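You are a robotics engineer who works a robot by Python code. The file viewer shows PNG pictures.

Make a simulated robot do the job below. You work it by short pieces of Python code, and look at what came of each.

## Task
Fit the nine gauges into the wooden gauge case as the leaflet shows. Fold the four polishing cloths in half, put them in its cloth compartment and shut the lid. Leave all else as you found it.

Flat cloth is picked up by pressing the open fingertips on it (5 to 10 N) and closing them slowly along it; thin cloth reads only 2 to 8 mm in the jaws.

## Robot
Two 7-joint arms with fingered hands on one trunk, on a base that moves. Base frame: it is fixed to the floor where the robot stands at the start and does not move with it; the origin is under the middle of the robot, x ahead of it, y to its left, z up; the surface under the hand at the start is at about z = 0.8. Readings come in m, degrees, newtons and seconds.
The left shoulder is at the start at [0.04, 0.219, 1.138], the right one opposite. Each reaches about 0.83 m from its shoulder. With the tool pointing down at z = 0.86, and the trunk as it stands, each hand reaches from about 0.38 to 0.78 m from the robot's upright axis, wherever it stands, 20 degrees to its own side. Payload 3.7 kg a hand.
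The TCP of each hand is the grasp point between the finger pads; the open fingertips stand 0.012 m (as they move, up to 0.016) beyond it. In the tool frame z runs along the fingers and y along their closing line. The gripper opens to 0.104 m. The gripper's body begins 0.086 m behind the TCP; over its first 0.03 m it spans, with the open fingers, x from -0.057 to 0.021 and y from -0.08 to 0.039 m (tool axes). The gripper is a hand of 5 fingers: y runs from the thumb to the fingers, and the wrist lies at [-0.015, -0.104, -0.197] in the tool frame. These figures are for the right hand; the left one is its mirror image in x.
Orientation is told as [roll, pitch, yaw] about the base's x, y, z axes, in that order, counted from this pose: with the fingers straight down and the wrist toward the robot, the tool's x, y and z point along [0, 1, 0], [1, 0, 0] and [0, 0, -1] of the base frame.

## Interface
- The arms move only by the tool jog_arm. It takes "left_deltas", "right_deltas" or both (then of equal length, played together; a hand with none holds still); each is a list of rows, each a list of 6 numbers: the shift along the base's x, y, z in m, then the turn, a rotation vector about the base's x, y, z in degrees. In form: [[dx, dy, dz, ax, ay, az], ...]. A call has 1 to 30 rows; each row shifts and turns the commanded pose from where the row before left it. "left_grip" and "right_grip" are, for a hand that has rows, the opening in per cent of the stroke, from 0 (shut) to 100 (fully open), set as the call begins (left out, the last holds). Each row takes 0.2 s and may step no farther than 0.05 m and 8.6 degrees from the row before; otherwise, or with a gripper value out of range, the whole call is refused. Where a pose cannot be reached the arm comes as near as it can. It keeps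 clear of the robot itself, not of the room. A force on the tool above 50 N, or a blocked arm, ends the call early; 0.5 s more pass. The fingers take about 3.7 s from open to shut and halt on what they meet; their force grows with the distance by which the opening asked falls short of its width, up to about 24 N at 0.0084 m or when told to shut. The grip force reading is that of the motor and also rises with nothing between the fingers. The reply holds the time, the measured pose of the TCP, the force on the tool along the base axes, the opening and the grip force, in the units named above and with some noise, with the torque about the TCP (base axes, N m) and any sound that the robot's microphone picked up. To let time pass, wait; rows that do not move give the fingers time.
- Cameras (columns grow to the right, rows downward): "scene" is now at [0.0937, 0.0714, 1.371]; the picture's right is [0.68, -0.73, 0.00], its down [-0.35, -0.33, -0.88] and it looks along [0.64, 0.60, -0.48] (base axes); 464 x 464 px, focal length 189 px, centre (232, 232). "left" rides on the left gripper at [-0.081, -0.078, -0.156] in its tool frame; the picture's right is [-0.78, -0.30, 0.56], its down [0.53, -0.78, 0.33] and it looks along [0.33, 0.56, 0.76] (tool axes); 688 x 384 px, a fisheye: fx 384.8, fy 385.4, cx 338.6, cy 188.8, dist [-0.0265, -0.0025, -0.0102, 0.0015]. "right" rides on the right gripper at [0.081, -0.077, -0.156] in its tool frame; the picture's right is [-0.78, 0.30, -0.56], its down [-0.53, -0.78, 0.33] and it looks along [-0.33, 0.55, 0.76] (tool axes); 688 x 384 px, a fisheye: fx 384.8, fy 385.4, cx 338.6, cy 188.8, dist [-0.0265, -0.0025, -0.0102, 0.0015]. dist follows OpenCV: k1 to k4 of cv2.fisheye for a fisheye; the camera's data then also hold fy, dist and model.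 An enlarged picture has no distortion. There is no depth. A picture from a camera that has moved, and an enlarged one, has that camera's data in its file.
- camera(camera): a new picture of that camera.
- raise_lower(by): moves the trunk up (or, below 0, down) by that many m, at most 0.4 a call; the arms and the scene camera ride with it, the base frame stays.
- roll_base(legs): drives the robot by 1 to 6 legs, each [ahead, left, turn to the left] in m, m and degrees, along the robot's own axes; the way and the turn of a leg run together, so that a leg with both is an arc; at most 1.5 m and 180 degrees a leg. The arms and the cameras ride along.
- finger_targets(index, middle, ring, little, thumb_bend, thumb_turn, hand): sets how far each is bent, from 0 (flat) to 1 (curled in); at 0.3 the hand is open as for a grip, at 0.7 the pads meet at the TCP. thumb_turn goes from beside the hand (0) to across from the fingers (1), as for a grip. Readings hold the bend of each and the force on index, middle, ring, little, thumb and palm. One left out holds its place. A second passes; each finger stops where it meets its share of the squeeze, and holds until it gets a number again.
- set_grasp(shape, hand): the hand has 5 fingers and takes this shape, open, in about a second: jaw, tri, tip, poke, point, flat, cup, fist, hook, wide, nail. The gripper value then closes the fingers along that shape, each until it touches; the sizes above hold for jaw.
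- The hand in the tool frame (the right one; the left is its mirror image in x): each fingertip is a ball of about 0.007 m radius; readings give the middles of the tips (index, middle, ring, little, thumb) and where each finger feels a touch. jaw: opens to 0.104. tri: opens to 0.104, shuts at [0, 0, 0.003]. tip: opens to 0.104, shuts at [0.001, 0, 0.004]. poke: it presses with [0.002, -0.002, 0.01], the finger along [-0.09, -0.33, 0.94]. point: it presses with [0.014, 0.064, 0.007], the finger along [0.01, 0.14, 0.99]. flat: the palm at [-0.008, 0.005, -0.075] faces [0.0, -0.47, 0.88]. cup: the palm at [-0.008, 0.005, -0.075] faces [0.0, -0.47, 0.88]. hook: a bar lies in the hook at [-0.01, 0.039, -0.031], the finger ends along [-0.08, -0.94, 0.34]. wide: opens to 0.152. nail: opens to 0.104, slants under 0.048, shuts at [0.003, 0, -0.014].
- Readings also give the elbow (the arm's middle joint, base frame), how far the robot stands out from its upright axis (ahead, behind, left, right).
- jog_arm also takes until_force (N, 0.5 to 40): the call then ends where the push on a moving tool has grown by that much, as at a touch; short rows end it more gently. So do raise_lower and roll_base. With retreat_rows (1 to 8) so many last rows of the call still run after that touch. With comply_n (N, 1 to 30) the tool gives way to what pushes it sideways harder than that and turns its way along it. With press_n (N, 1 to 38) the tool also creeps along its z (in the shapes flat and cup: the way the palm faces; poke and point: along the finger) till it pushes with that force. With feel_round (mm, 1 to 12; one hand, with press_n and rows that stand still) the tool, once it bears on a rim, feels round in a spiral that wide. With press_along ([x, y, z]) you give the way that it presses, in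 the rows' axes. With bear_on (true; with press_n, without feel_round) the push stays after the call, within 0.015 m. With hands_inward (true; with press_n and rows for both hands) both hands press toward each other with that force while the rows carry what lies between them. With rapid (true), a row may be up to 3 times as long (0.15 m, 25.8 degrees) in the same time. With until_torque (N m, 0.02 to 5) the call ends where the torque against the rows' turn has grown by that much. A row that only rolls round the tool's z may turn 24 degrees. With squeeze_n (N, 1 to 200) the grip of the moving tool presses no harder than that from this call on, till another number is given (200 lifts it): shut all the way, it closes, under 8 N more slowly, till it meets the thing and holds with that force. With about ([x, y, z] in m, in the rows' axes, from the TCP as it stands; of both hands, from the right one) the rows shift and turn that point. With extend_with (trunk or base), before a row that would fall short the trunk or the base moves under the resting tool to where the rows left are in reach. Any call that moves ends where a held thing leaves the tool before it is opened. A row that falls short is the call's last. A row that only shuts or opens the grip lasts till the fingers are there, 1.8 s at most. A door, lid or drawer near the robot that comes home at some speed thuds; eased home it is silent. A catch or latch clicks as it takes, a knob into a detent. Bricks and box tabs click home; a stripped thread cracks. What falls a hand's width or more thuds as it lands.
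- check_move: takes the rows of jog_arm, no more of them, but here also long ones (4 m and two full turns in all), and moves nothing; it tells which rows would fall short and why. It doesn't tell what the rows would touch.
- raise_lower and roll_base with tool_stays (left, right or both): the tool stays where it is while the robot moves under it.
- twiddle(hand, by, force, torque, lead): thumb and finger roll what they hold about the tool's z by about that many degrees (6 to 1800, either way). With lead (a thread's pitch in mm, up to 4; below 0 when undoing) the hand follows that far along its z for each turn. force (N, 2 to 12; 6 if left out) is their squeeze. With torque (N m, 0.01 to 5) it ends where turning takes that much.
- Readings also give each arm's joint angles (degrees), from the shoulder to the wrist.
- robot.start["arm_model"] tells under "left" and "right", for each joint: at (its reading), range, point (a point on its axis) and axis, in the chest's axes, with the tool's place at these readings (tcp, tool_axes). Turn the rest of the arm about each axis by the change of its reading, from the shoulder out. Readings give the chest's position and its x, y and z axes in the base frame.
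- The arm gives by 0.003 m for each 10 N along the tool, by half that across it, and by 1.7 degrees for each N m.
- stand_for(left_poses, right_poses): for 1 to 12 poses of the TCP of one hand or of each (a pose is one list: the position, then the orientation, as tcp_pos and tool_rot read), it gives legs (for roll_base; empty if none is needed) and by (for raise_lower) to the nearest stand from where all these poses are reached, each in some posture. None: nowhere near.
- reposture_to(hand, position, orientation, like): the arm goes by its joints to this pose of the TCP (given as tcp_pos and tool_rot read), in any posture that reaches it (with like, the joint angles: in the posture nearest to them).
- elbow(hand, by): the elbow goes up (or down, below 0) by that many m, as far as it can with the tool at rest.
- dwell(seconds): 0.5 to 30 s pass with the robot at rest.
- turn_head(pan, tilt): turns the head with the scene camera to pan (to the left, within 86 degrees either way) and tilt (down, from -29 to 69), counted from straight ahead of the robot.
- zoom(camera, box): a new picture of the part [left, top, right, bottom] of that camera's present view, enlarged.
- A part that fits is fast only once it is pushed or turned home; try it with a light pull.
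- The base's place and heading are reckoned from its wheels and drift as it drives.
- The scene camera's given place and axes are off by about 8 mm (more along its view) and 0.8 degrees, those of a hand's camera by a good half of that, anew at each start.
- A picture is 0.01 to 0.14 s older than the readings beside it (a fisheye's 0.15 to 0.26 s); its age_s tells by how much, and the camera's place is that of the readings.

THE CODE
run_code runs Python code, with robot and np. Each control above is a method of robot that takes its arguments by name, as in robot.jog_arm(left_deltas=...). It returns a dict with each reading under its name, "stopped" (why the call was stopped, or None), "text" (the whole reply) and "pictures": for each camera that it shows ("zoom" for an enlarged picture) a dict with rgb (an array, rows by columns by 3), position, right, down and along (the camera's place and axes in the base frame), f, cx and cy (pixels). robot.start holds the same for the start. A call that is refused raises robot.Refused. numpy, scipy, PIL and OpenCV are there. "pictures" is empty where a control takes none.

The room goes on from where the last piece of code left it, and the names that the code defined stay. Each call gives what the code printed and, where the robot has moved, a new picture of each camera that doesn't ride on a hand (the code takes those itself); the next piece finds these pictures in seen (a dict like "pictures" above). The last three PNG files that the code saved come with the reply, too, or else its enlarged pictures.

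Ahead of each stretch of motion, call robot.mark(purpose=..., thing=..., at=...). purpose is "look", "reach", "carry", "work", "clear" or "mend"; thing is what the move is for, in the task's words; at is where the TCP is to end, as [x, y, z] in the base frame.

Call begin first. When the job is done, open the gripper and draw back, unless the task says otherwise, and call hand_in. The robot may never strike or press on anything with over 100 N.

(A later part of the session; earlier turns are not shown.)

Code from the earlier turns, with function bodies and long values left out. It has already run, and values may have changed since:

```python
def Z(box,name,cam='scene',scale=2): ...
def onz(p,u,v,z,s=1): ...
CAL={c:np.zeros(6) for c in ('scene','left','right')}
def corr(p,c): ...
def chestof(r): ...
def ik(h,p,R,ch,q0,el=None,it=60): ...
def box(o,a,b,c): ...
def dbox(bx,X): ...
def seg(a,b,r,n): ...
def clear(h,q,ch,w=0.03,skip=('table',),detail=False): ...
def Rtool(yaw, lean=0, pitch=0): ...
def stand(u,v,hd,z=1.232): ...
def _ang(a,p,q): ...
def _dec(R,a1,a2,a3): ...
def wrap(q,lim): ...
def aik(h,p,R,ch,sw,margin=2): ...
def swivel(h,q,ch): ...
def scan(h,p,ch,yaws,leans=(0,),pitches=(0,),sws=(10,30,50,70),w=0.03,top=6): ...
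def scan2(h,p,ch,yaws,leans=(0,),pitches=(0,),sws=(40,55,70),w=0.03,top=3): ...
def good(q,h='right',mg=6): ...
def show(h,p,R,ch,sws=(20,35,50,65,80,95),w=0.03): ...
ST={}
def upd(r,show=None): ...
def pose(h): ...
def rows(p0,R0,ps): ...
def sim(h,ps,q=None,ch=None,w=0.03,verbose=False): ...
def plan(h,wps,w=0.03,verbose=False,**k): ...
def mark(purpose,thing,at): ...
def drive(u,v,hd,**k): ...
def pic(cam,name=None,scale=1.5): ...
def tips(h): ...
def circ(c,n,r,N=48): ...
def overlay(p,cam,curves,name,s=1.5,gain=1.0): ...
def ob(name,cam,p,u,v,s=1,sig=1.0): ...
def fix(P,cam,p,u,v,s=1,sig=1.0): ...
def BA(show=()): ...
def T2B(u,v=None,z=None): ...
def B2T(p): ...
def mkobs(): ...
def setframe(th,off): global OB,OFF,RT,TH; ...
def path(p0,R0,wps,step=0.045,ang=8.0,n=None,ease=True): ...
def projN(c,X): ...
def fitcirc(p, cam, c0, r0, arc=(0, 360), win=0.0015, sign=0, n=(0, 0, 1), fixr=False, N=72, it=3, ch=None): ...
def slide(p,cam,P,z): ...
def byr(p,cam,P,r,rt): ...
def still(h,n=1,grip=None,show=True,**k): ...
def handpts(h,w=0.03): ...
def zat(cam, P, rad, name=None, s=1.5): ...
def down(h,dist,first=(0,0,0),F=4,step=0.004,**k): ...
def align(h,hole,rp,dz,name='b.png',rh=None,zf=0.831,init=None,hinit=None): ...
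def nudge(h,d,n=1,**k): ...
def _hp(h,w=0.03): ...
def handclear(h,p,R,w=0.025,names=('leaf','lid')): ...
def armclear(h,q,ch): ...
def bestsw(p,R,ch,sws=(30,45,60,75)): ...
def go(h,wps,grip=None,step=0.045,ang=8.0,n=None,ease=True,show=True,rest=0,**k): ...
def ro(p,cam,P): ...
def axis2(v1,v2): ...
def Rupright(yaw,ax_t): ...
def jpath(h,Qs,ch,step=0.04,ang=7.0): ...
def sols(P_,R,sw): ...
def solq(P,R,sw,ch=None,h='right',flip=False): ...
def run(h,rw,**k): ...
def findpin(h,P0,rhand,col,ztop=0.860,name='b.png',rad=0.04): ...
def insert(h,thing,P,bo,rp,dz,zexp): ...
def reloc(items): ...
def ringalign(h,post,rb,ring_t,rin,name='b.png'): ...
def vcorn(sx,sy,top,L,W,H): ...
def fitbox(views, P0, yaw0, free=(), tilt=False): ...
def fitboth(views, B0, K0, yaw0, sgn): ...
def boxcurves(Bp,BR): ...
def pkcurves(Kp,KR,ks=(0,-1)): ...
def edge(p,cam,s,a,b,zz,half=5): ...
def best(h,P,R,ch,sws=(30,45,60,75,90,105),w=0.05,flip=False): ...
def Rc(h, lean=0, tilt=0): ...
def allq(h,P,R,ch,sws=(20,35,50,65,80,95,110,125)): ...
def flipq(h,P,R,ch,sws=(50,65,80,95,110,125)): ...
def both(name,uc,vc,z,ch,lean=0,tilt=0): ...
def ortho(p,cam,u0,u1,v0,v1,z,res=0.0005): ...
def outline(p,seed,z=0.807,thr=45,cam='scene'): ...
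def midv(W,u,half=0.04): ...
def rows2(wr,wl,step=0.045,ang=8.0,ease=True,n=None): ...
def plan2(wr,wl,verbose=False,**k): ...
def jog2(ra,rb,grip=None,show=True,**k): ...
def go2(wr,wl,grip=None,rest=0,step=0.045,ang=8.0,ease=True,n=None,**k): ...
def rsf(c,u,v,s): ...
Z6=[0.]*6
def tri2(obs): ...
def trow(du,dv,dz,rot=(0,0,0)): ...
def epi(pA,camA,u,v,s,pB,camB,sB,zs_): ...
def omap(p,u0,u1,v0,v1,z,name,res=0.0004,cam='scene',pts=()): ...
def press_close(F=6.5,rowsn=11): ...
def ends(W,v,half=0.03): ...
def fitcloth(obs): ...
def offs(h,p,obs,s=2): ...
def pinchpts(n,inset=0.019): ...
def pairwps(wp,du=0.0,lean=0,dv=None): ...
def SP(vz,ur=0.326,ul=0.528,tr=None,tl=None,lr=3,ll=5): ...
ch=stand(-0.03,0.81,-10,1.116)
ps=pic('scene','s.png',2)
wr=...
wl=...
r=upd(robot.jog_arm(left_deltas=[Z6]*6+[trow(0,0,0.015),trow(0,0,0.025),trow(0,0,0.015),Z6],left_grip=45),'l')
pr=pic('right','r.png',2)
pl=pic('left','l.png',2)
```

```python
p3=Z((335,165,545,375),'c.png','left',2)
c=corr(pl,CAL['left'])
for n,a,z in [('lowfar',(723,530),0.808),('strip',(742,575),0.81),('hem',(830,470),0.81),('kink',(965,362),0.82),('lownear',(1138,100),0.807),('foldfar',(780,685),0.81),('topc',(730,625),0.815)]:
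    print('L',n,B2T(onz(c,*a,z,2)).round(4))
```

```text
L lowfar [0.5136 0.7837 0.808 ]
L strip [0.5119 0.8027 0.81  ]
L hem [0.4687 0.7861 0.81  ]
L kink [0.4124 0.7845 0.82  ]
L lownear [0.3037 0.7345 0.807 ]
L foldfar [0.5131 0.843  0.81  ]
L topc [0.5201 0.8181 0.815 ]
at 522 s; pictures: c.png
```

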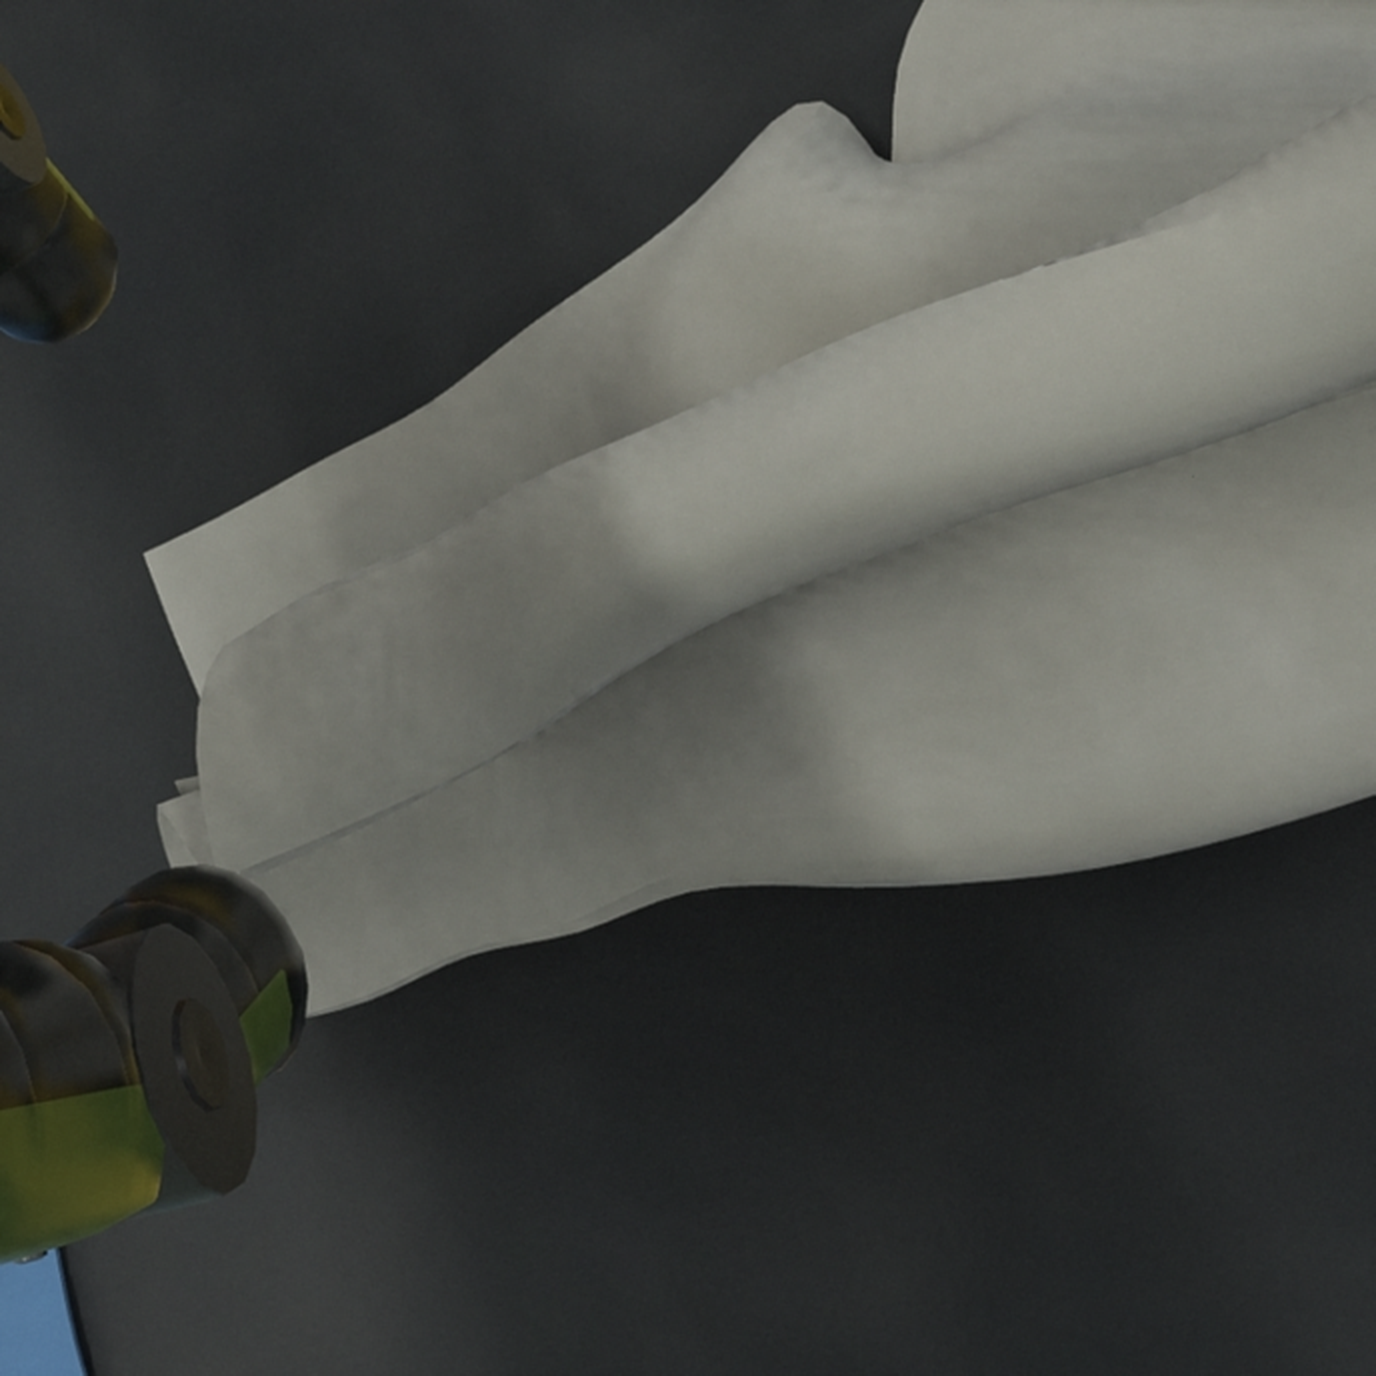

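```python
def tcp_for(h,R,tipT,idx=(0,1)):
    t=np.mean(np.array(ST[h+'_fingertips'])[list(idx)],0); return T2B(*tipT)-R@t
Rl=Rc('left',0,24)
w=[(tcp_for('left',Rc('left',0,14),(0.494,0.787,0.845)),Rc('left',0,14)),(tcp_for('left',Rl,(0.495,0.7895,0.811)),Rl)]
plan('left',w,step=0.02,ang=6)
mark('mend','white polishing cloth',w[-1][0])
go('left',w,step=0.02,ang=6)
for i in range(3):
    r=still('left',3 if i==0 else 2,press_n=6,show=False)
    if ST['left_wrist_force'][2]>4.3: break
upd(r,'l');print(r.get('left_touch'))
pl0=pic('left','a.png',2)
r=upd(robot.jog_arm(left_deltas=[trow(0.002,-0.01,0)]*5+[Z6],press_n=6,bear_on=True),'l')
pl=pic('left','l.png',2)
```

```text
sim worst (np.float64(0.118), 'lid/hand', 5) err 0.0 end q [ 66.  20. -62.  76.  70. -90. -32.] sw 118 rows 6
every row is in reach
left T [0.4951 0.8168 0.8267] rot [0.0, 24.1, -80.5] F [1.4, -0.2, 1.5] w 0.0479 gf 0.1 ff [0.0, 0.1, 0.1, 0.0, 0.0, 0.0] q [65.9, 20.1, -62.1, 76.4, 69.8, -90.8, -31.6] sw 118
>> None ["left joints allow a turn about the tool's z of: [60.0, -70.0]"]
>> None ["left joints allow a turn about the tool's z of: [60.0, -70.0]"]
>> None ["left joints allow a turn about the tool's z of: [60.0, -70.0]"]
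>> None ["left joints allow a turn about the tool's z of: [60.0, -60.0]"]
left T [0.495 0.819 0.82 ] rot [0.1, 23.9, -80.5] F [1.6, -1.3, 4.9] w 0.0479 gf 0.0 ff [0.1, 0.0, 0.1, 0.0, 0.0, 0.0] q [65.2, 20.6, -62.2, 76.4, 69.6, -89.9, -32.1] sw 118
>> None ["left joints allow a turn about the tool's z of: [60.0, -60.0]"]
None
left T [0.5048 0.7776 0.8161] rot [0.0, 23.9, -80.5] F [-3.1, 9.2, 18.5] w 0.0436 gf 0.1 ff [0.0, 0.0, 0.0, 0.0, 0.1, 0.0] q [67.2, 12.3, -63.2, 66.1, 67.8, -88.4, -33.7] sw 120
>> None ["left joints allow a turn about the tool's z of: [40.0, -60.0]"]
at 535 s; pictures: scene, a.png, l.png
```

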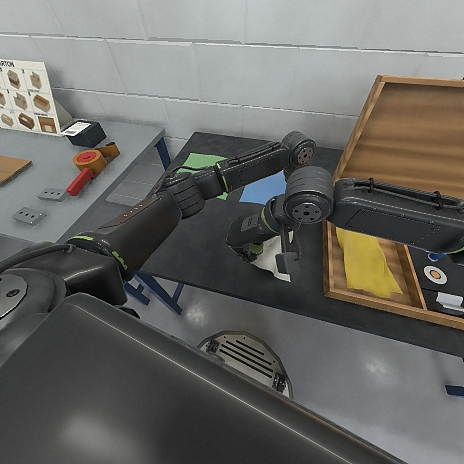

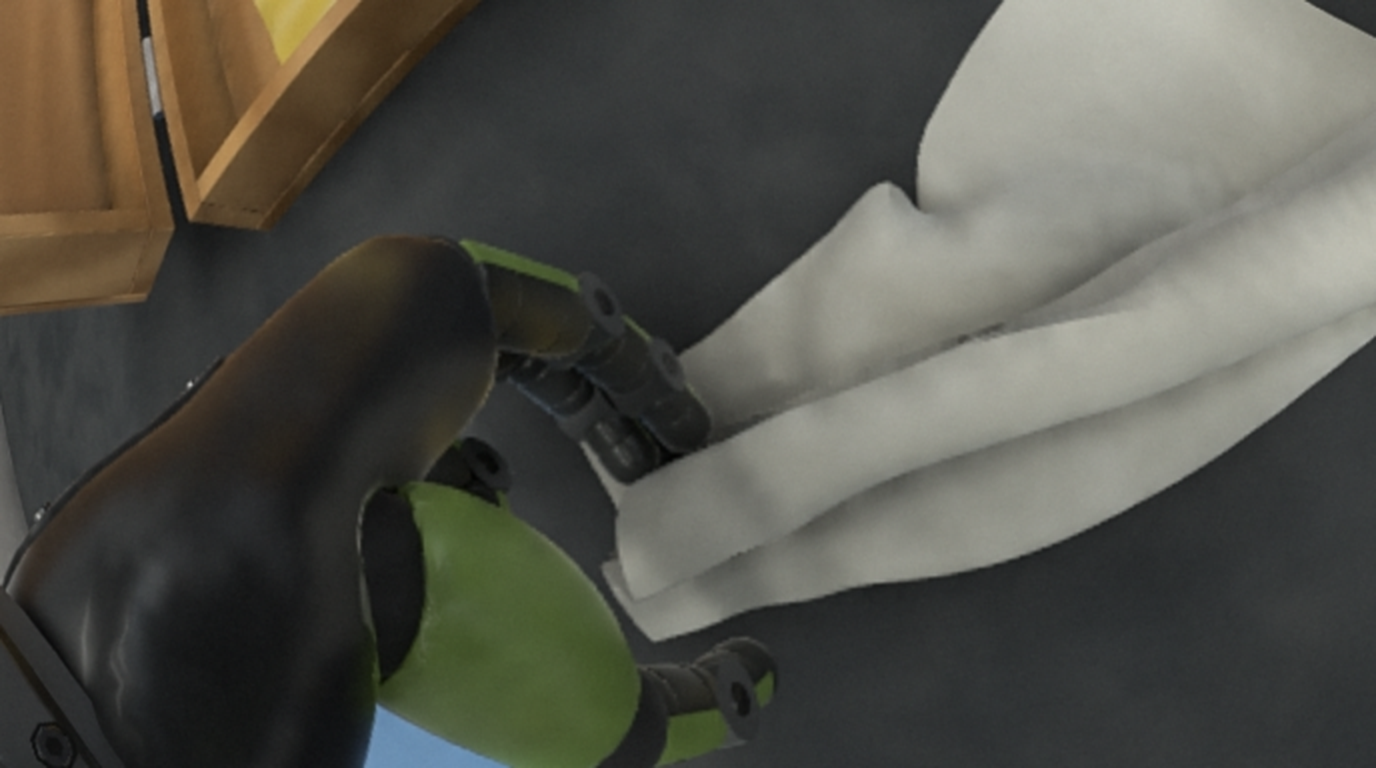

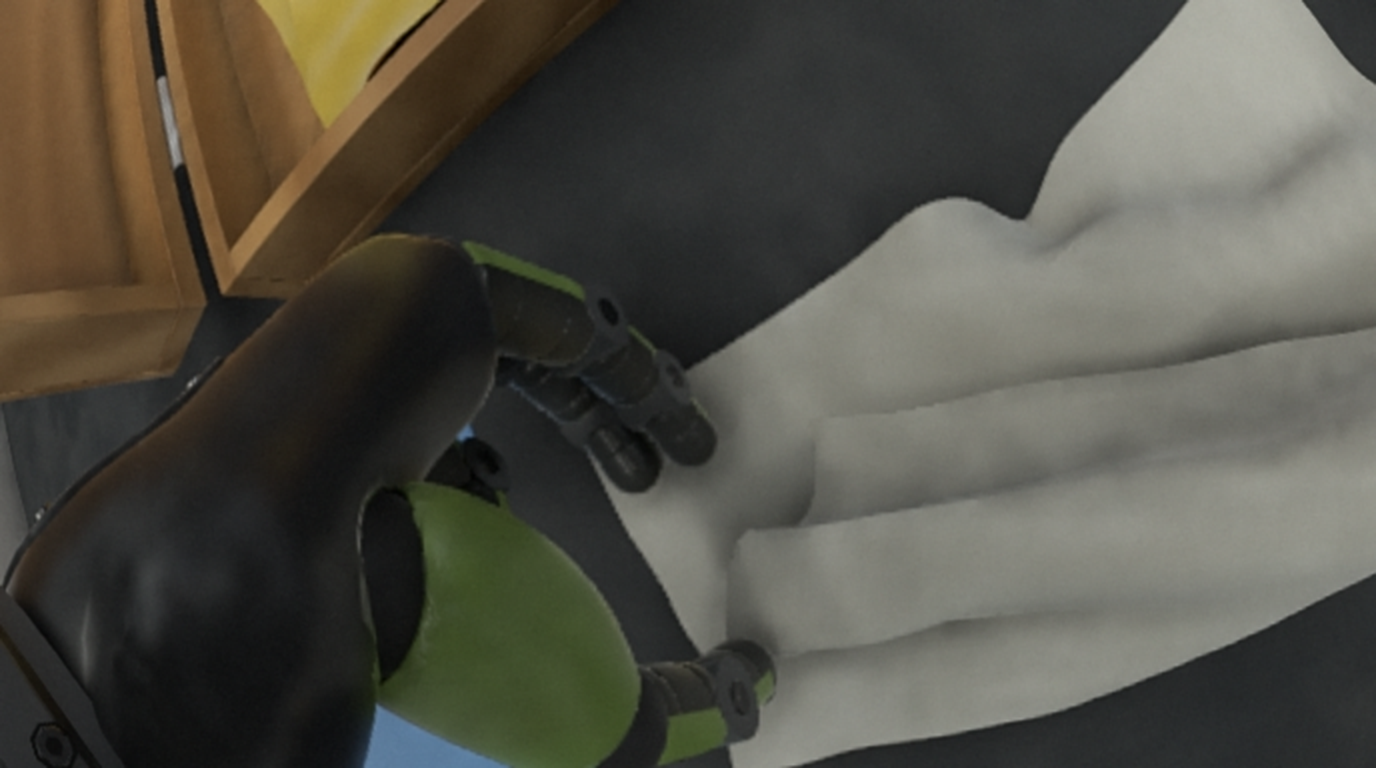

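```python
w=[(T2B(0.292,0.90,0.88),Rc('right',2,-10)),(T2B(0.293,0.942,0.84),Rc('right',1,-14))]
plan('right',w,step=0.02)
mark('mend','white polishing cloth',w[-1][0])
go('right',w,step=0.02,rest=1)
print(ST['left_wrist_force'])
pr=pic('right','r.png',2)
pl=pic('left','l.png',2)
p2=zat('scene',T2B(0.40,0.84,0.83),0.2,'b.png',2)
```

```text
sim worst (np.float64(0.207), 'table/arm', 6) err 0.0001 end q [ 82.  -7. -94.  92.  81. -65.  -0.] sw 94 rows 7
every row is in reach
right T [0.2936 0.9409 0.8399] rot [-1.0, 14.2, 99.5] F [0.8, -1.2, 0.2] w 0.0 gf 19.5 ff [0.1, 0.0, 0.0, 0.0, 0.1, 0.0] q [81.6, -6.9, -93.1, 93.0, 80.3, -65.6, 0.2] sw 94
>> None ["right joints allow a turn about the tool's z of: [70.0, -10.0]"]
[1.1, -1.4, 4.0]
at 540 s; pictures: scene, r.png, l.png, b.png
```

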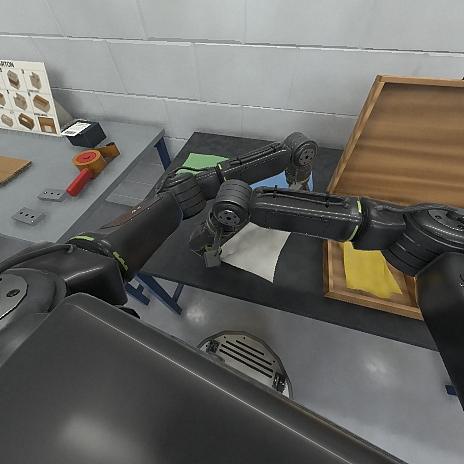

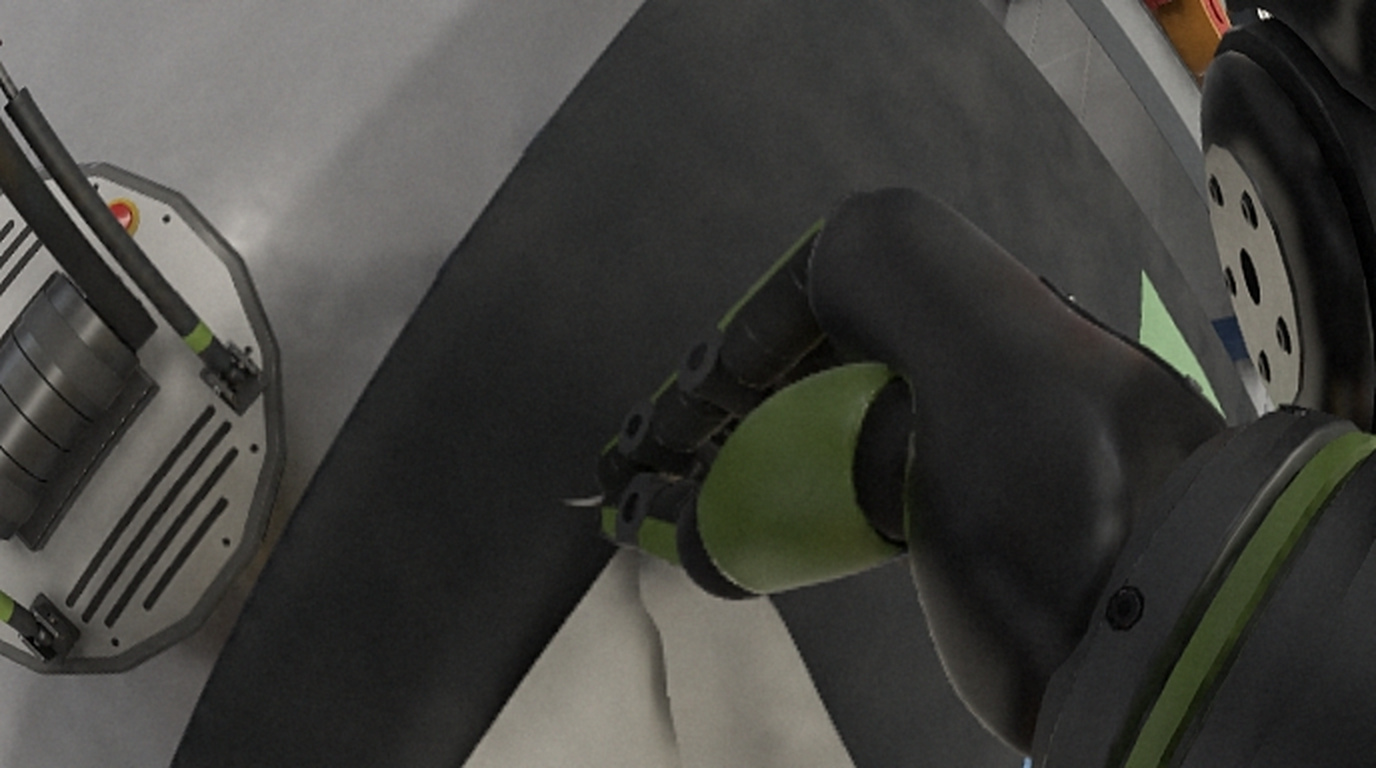

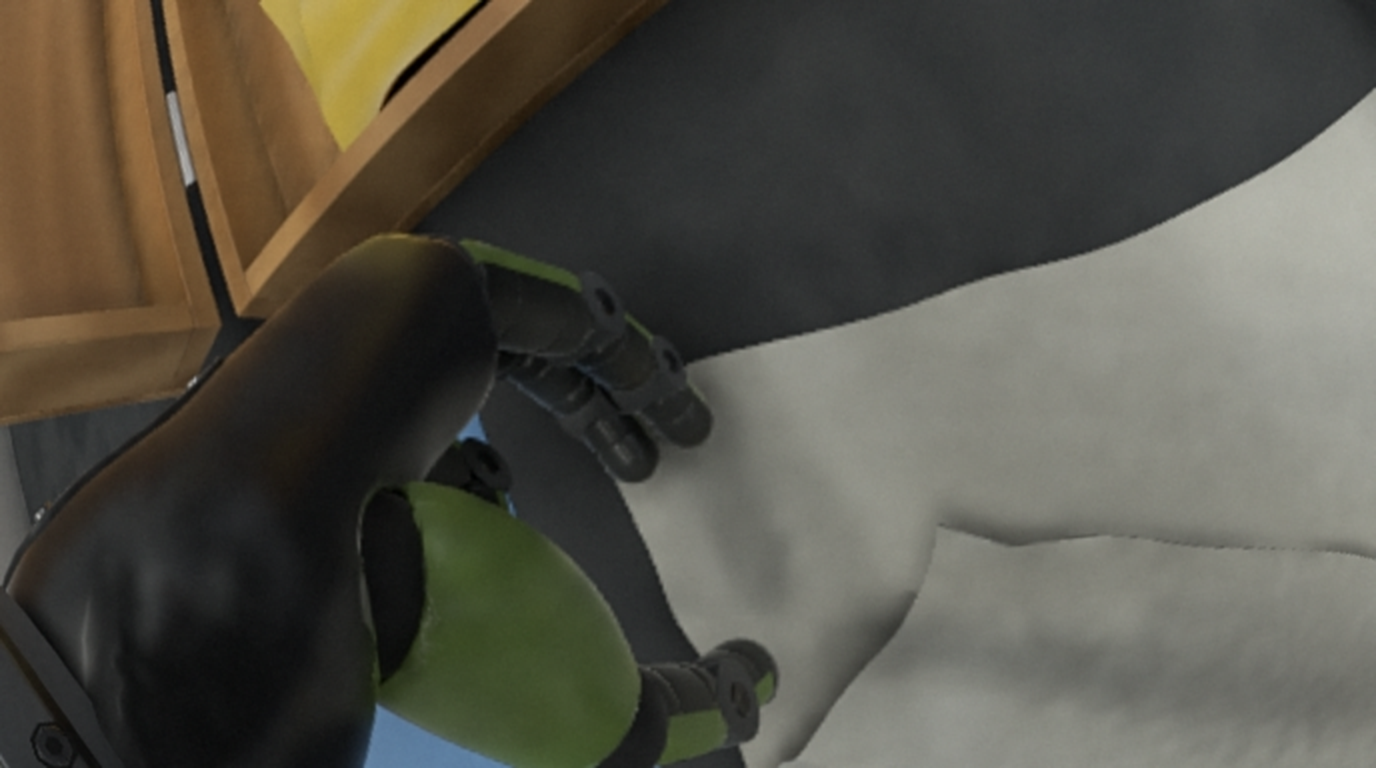

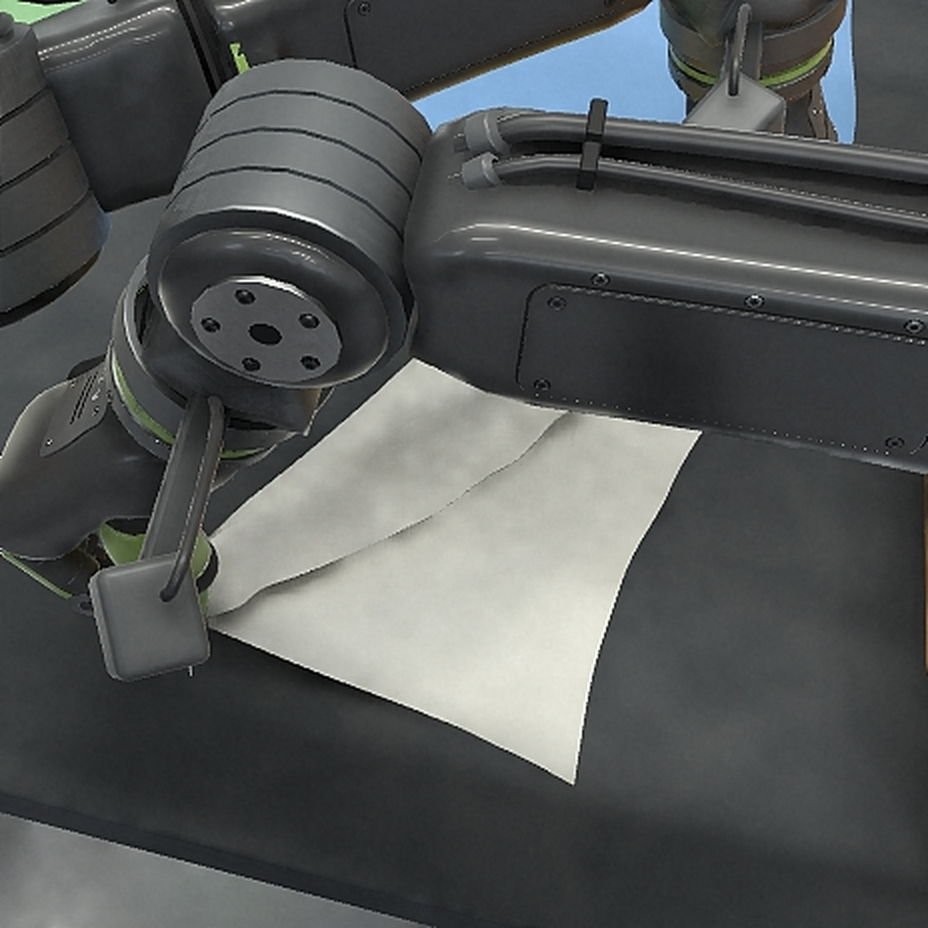

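```python
c=corr(pl,CAL['left'])
pts={}
for n,a,z in [('corner',(940,523),0.81),('hem1',(1110,536),0.813),('hem2',(1370,556),0.815),('edge1',(915,595),0.815),('edge2',(795,762),0.812),('lowedge',(690,640),0.807),('lowhem',(1000,275),0.807)]:
    pts[n]=B2T(onz(c,*a,z,2)); print('L',n,pts[n].round(4))
c=corr(p2,CAL['scene'])
for n,a,z in [('lownear',(574,784),0.807),('foldline',(413,360),0.812),('hem',(570,413),0.812),('hemb',(430,517),0.815)]:
    print('S',n,B2T(onz(c,*a,z,2)).round(4))
ch=chestof(ST)
for yaw in (-90,-105,-120,-130):
    q,e=ik('left',T2B(0.45,0.835,0.815),Rtool(yaw),ch,ST['left_joint angles']);print(yaw,q.round(0),round(e,4))
```

```text
L corner [0.453  0.7987 0.81  ]
L hem1 [0.4209 0.8213 0.813 ]
L hem2 [0.3637 0.8655 0.815 ]
L edge1 [0.4652 0.8095 0.815 ]
L edge2 [0.5132 0.8356 0.812 ]
L lowedge [0.5234 0.7952 0.807 ]
L lowhem [0.4122 0.7593 0.807 ]
S lownear [0.2805 0.776  0.807 ]
S foldline [0.4666 0.876  0.812 ]
S hem [0.4531 0.8002 0.812 ]
S hemb [0.3811 0.852  0.815 ]
-90 [ 48.  36. -49.  96.  80. -74. -37.] 0.0
-105 [ 52.  33. -50.  89.  87. -81. -54.] 0.0
-120 [ 55.  30. -52.  81.  92. -89. -69.] 0.0
-130 [ 58.  27. -54.  76.  94. -94. -79.] 0.0
at 540 s; pictures: none, as the robot has not moved
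```

```python
def bal(h,t0,f0):
    dT=np.array(ST[h+'_torque'])-t0;dF=np.array(ST[h+'_wrist_force'])-f0;R=pose(h)[1];t=R.T@dT;f=R.T@dF
    # centre of pressure in tool x,y (contact about 0.01 beyond the TCP)
    return round(float(-(t[1]-0.01*f[0])/f[2]),4),round(float((t[0]+0.01*f[1])/f[2]),4),round(float(-f[2]),1)
n=np.array([0.59,0.81]);cen=np.array([0.4415,0.818])+0.0245*n
Rl=Rtool(-126,0,0)
w=[(T2B(0.497,0.785,0.85),Rc('left',0,16)),(T2B(0.465,0.825,0.86),Rtool(-115)),(T2B(*cen,0.835),Rl),(T2B(*cen,0.816),Rl)]
plan('left',w,step=0.02)
mark('mend','white polishing cloth',w[-1][0])
go('left',w,grip=33,step=0.02,rest=1)
t0=np.array(ST['left_torque']);f0=np.array(ST['left_wrist_force'])
print(np.array(ST['left_fingertips'])[[0,1,4]].tolist())
pl=pic('left','l.png',2)
```

```text
sim worst (np.float64(0.082), 'lid/hand', 0) err 0.0001 end q [ 57.  27. -52.  76.  92. -93. -76.] sw 124 rows 10
every row is in reach
left T [0.4553 0.8399 0.8135] rot [0.0, 0.3, -116.4] F [0.2, -0.2, 2.0] w 0.0333 gf 0.1 ff [0.1, 0.1, 0.0, 0.1, 0.1, 0.0] q [56.1, 26.9, -51.0, 76.7, 91.3, -93.8, -75.5] sw 125
>> None ["left joints allow a turn about the tool's z of: [110.0, -80.0]"]
[[-0.0089, 0.0245, 0.0041], [0.0085, 0.0243, 0.0047], [0.0001, -0.0249, 0.0027]]
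at 542 s; pictures: scene, l.png
```

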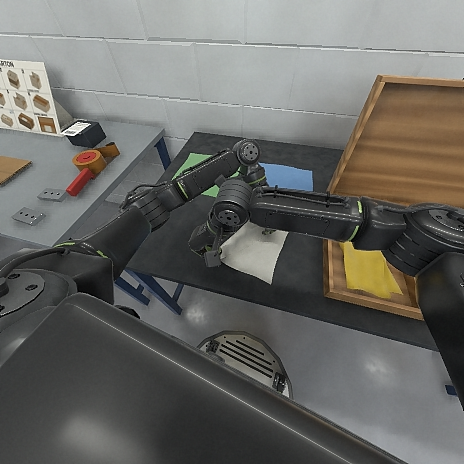

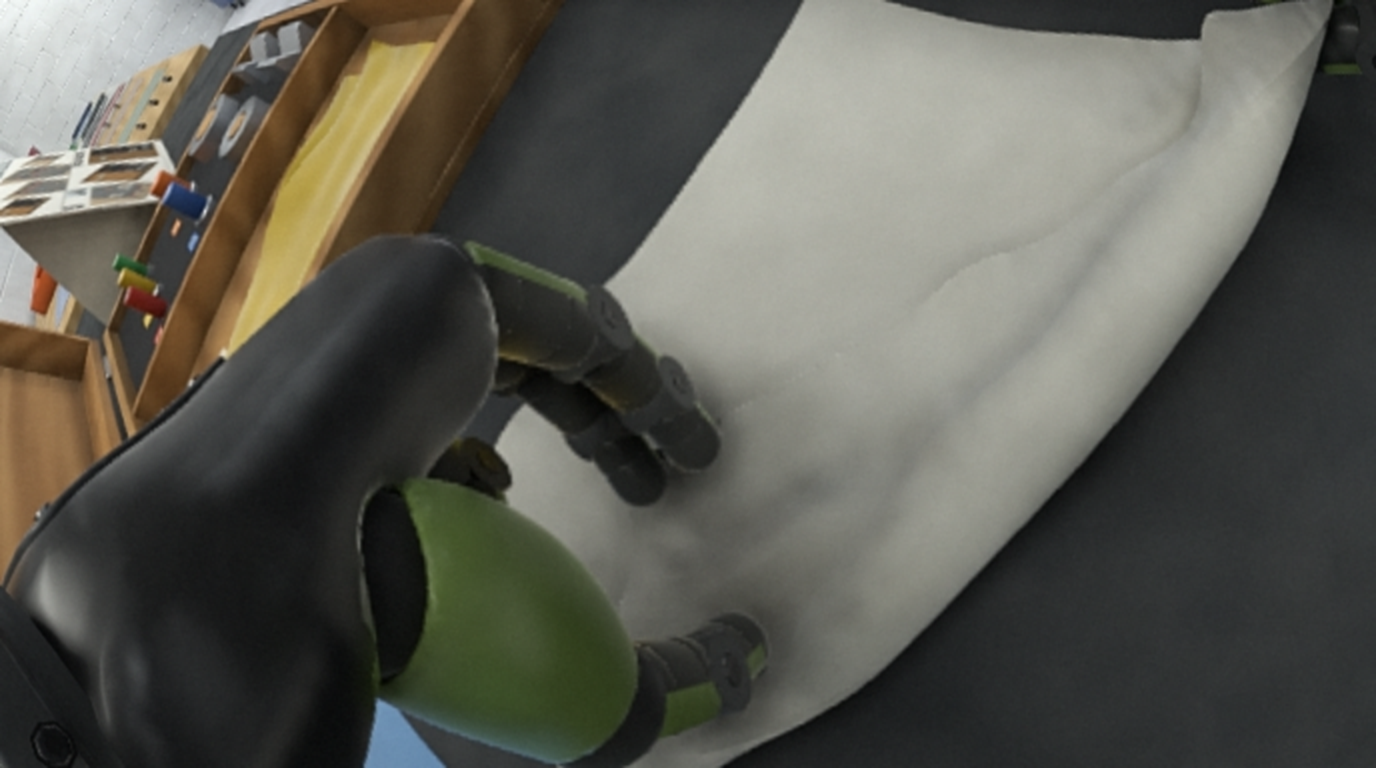

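```python
def pitchrow(h,deg):
    a=pose(h)[1][:,0]*deg; return [0,0,0]+[float(x) for x in a]
r=upd(robot.jog_arm(left_deltas=[pitchrow('left',-1.5)]+[Z6]*4,press_n=7.5),'l')
for i in range(2):
    if ST['left_wrist_force'][2]>6: break
    r=still('left',2,press_n=7.5)
print(bal('left',t0,f0),np.array(ST['left_fingertips'])[[0,1,4]].tolist())
```

```text
left T [0.4559 0.8397 0.8092] rot [0.1, -1.0, -115.9] F [-0.2, -0.1, 6.4] w 0.0343 gf 0.1 ff [0.0, 0.1, 0.0, 0.0, 0.1, 0.0] q [55.3, 26.9, -50.5, 75.8, 91.8, -93.1, -76.4] sw 125
>> None ["left joints allow a turn about the tool's z of: [110.0, -80.0]"]
(0.0041, -0.0095, 4.4) [[-0.0089, 0.0245, 0.0041], [0.0085, 0.0243, 0.0047], [0.0001, -0.0249, 0.0027]]
at 544 s; pictures: scene
```

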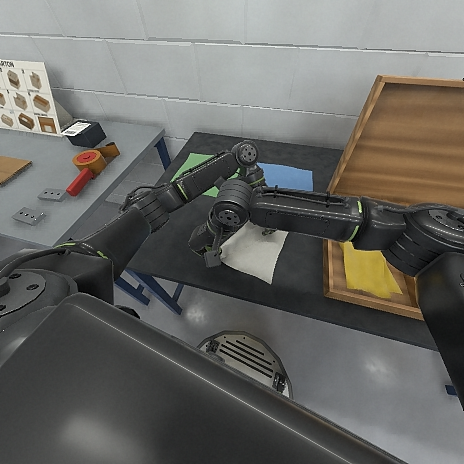

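```python
r=upd(robot.jog_arm(left_deltas=[Z6]*9,left_grip=0,press_n=8),'l')
print(np.array(ST['left_fingertips'])[[0,1,4]].tolist())
mark('mend','white polishing cloth',T2B(0.462,0.855,0.86))
r=upd(robot.jog_arm(left_deltas=[trow(0,0,0.008),trow(0.002,0.004,0.014),trow(0.003,0.006,0.016),trow(0.002,0.005,0.012),Z6]),'l')
print(np.array(ST['left_fingertips'])[[0,1,4]].tolist(),ST['right_wrist_force'])
pr=pic('right','r.png',2)
pl=pic('left','l.png',2)
p2=zat('scene',T2B(0.40,0.84,0.83),0.2,'b.png',2)
```

```text
left T [0.4564 0.8394 0.8094] rot [0.2, -0.9, -115.9] F [1.1, 0.7, 6.1] w 0.0 gf 24.2 ff [0.1, 0.1, 0.1, 0.0, 0.0, 0.0] q [55.3, 26.9, -50.4, 75.9, 91.7, -93.1, -76.4] sw 125
>> None ["left joints allow a turn about the tool's z of: [110.0, -80.0]"]
[[-0.0099, 0.0046, 0.0024], [0.0086, 0.0023, 0.0049], [0.0003, -0.004, 0.0034]]
left T [0.4626 0.855  0.8575] rot [0.1, -1.0, -115.9] F [0.2, 0.2, 1.8] w 0.0 gf 24.0 ff [0.0, 0.1, 0.0, 0.0, 0.1, 0.0] q [59.2, 28.7, -48.0, 77.5, 94.7, -98.0, -73.5] sw 126
>> None ["left joints allow a turn about the tool's z of: [110.0, -90.0]"]
[[-0.0083, 0.0041, 0.0028], [0.0089, 0.0023, 0.0033], [0.0002, -0.0045, 0.0019]] [0.0, -0.1, 0.2]
at 548 s; pictures: scene, r.png, l.png, b.png
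```

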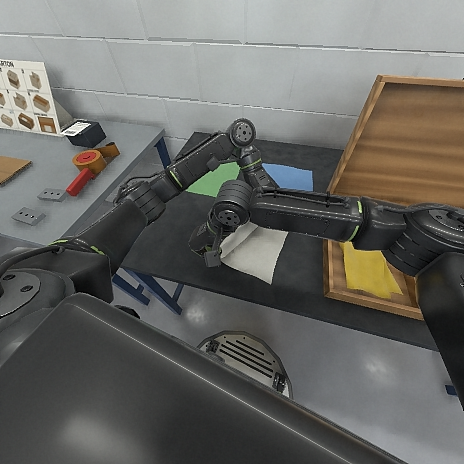

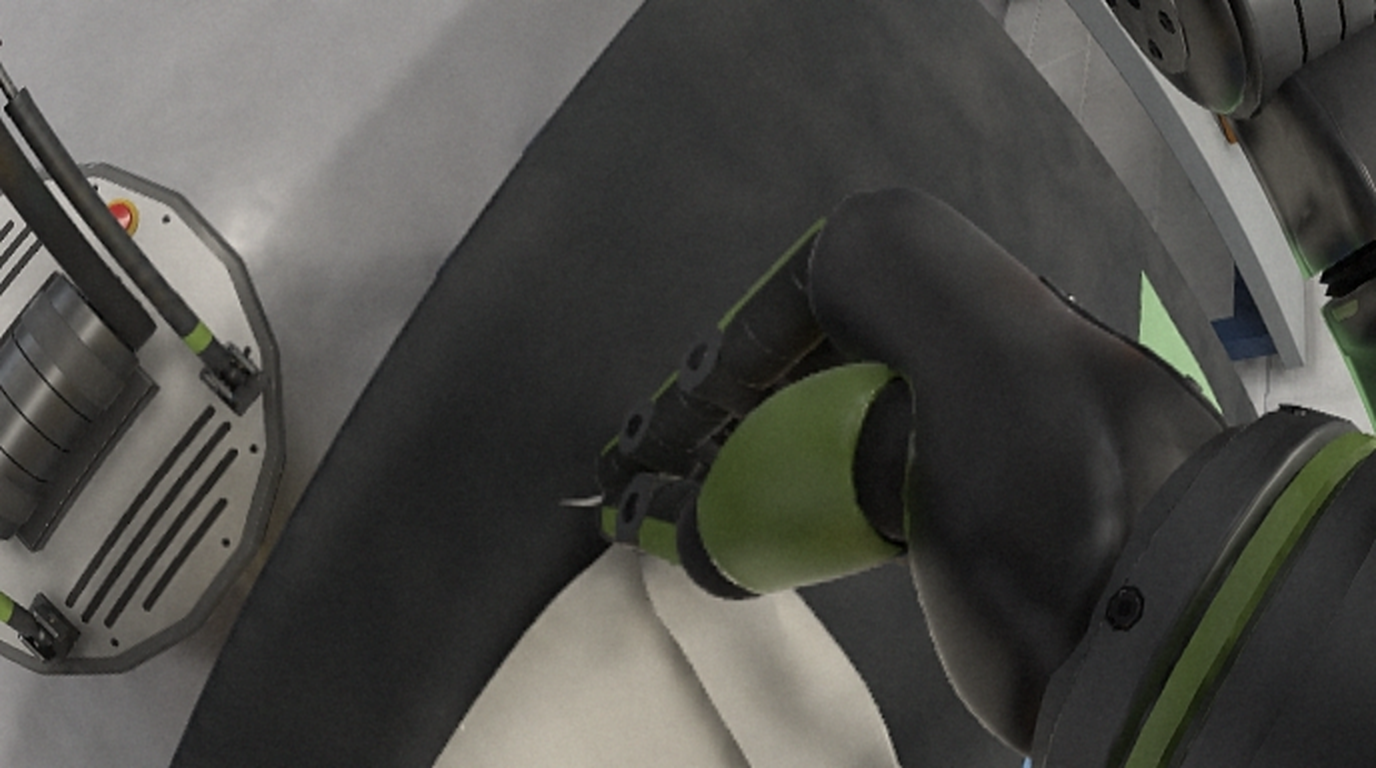

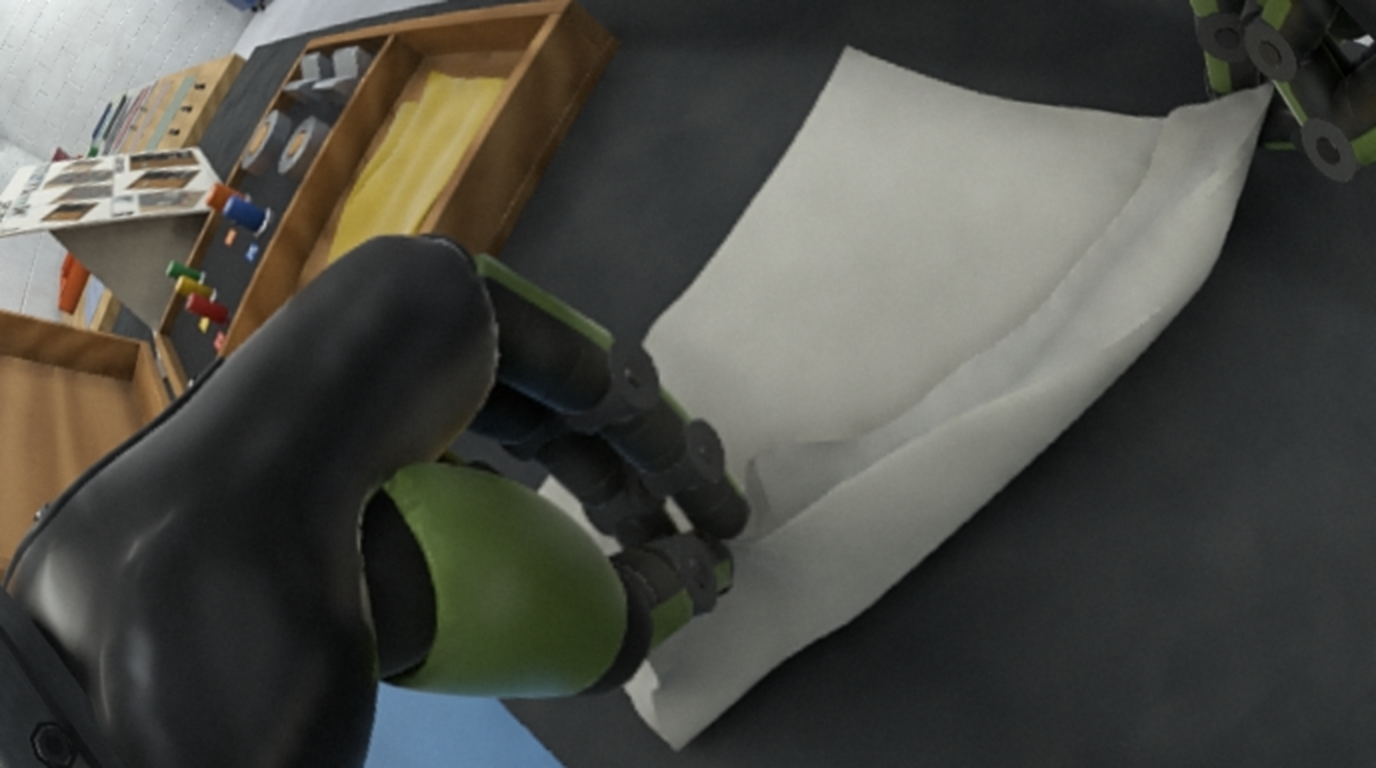

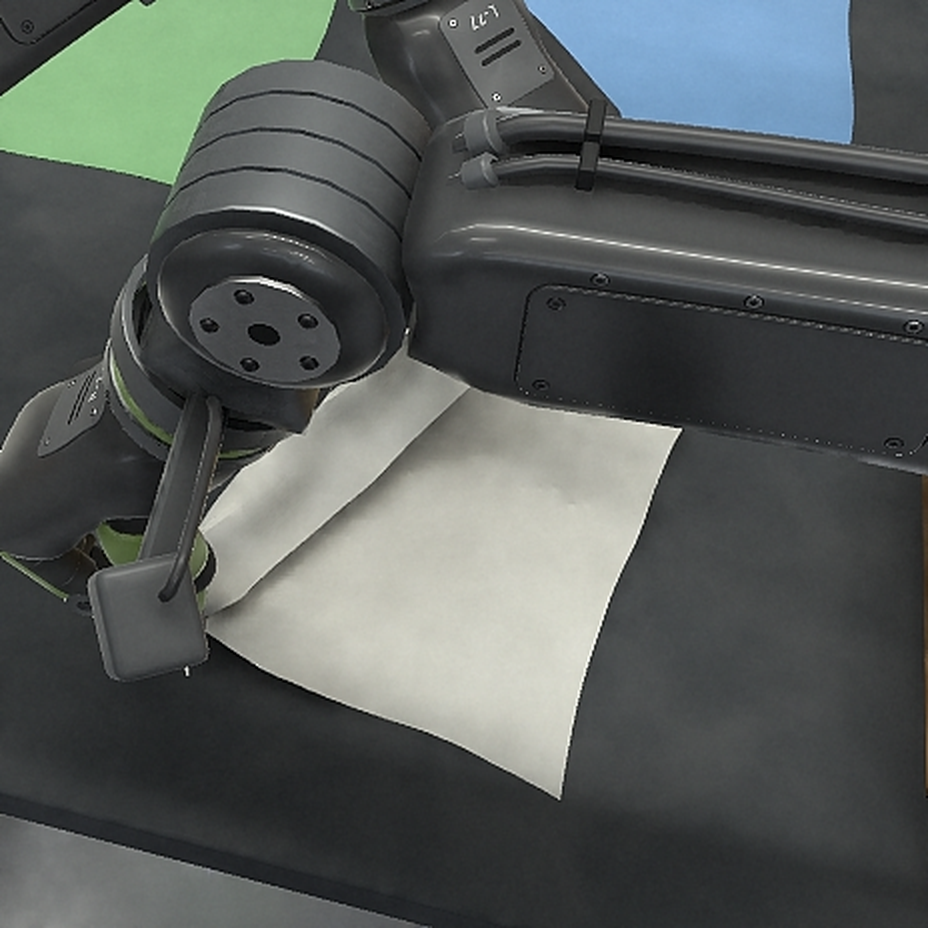

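```python
p3=Z((280,190,474,384),'c.png','left',2)
ps=pic('scene','s.png',2)
```

```text
at 548 s; pictures: c.png, s.png
```

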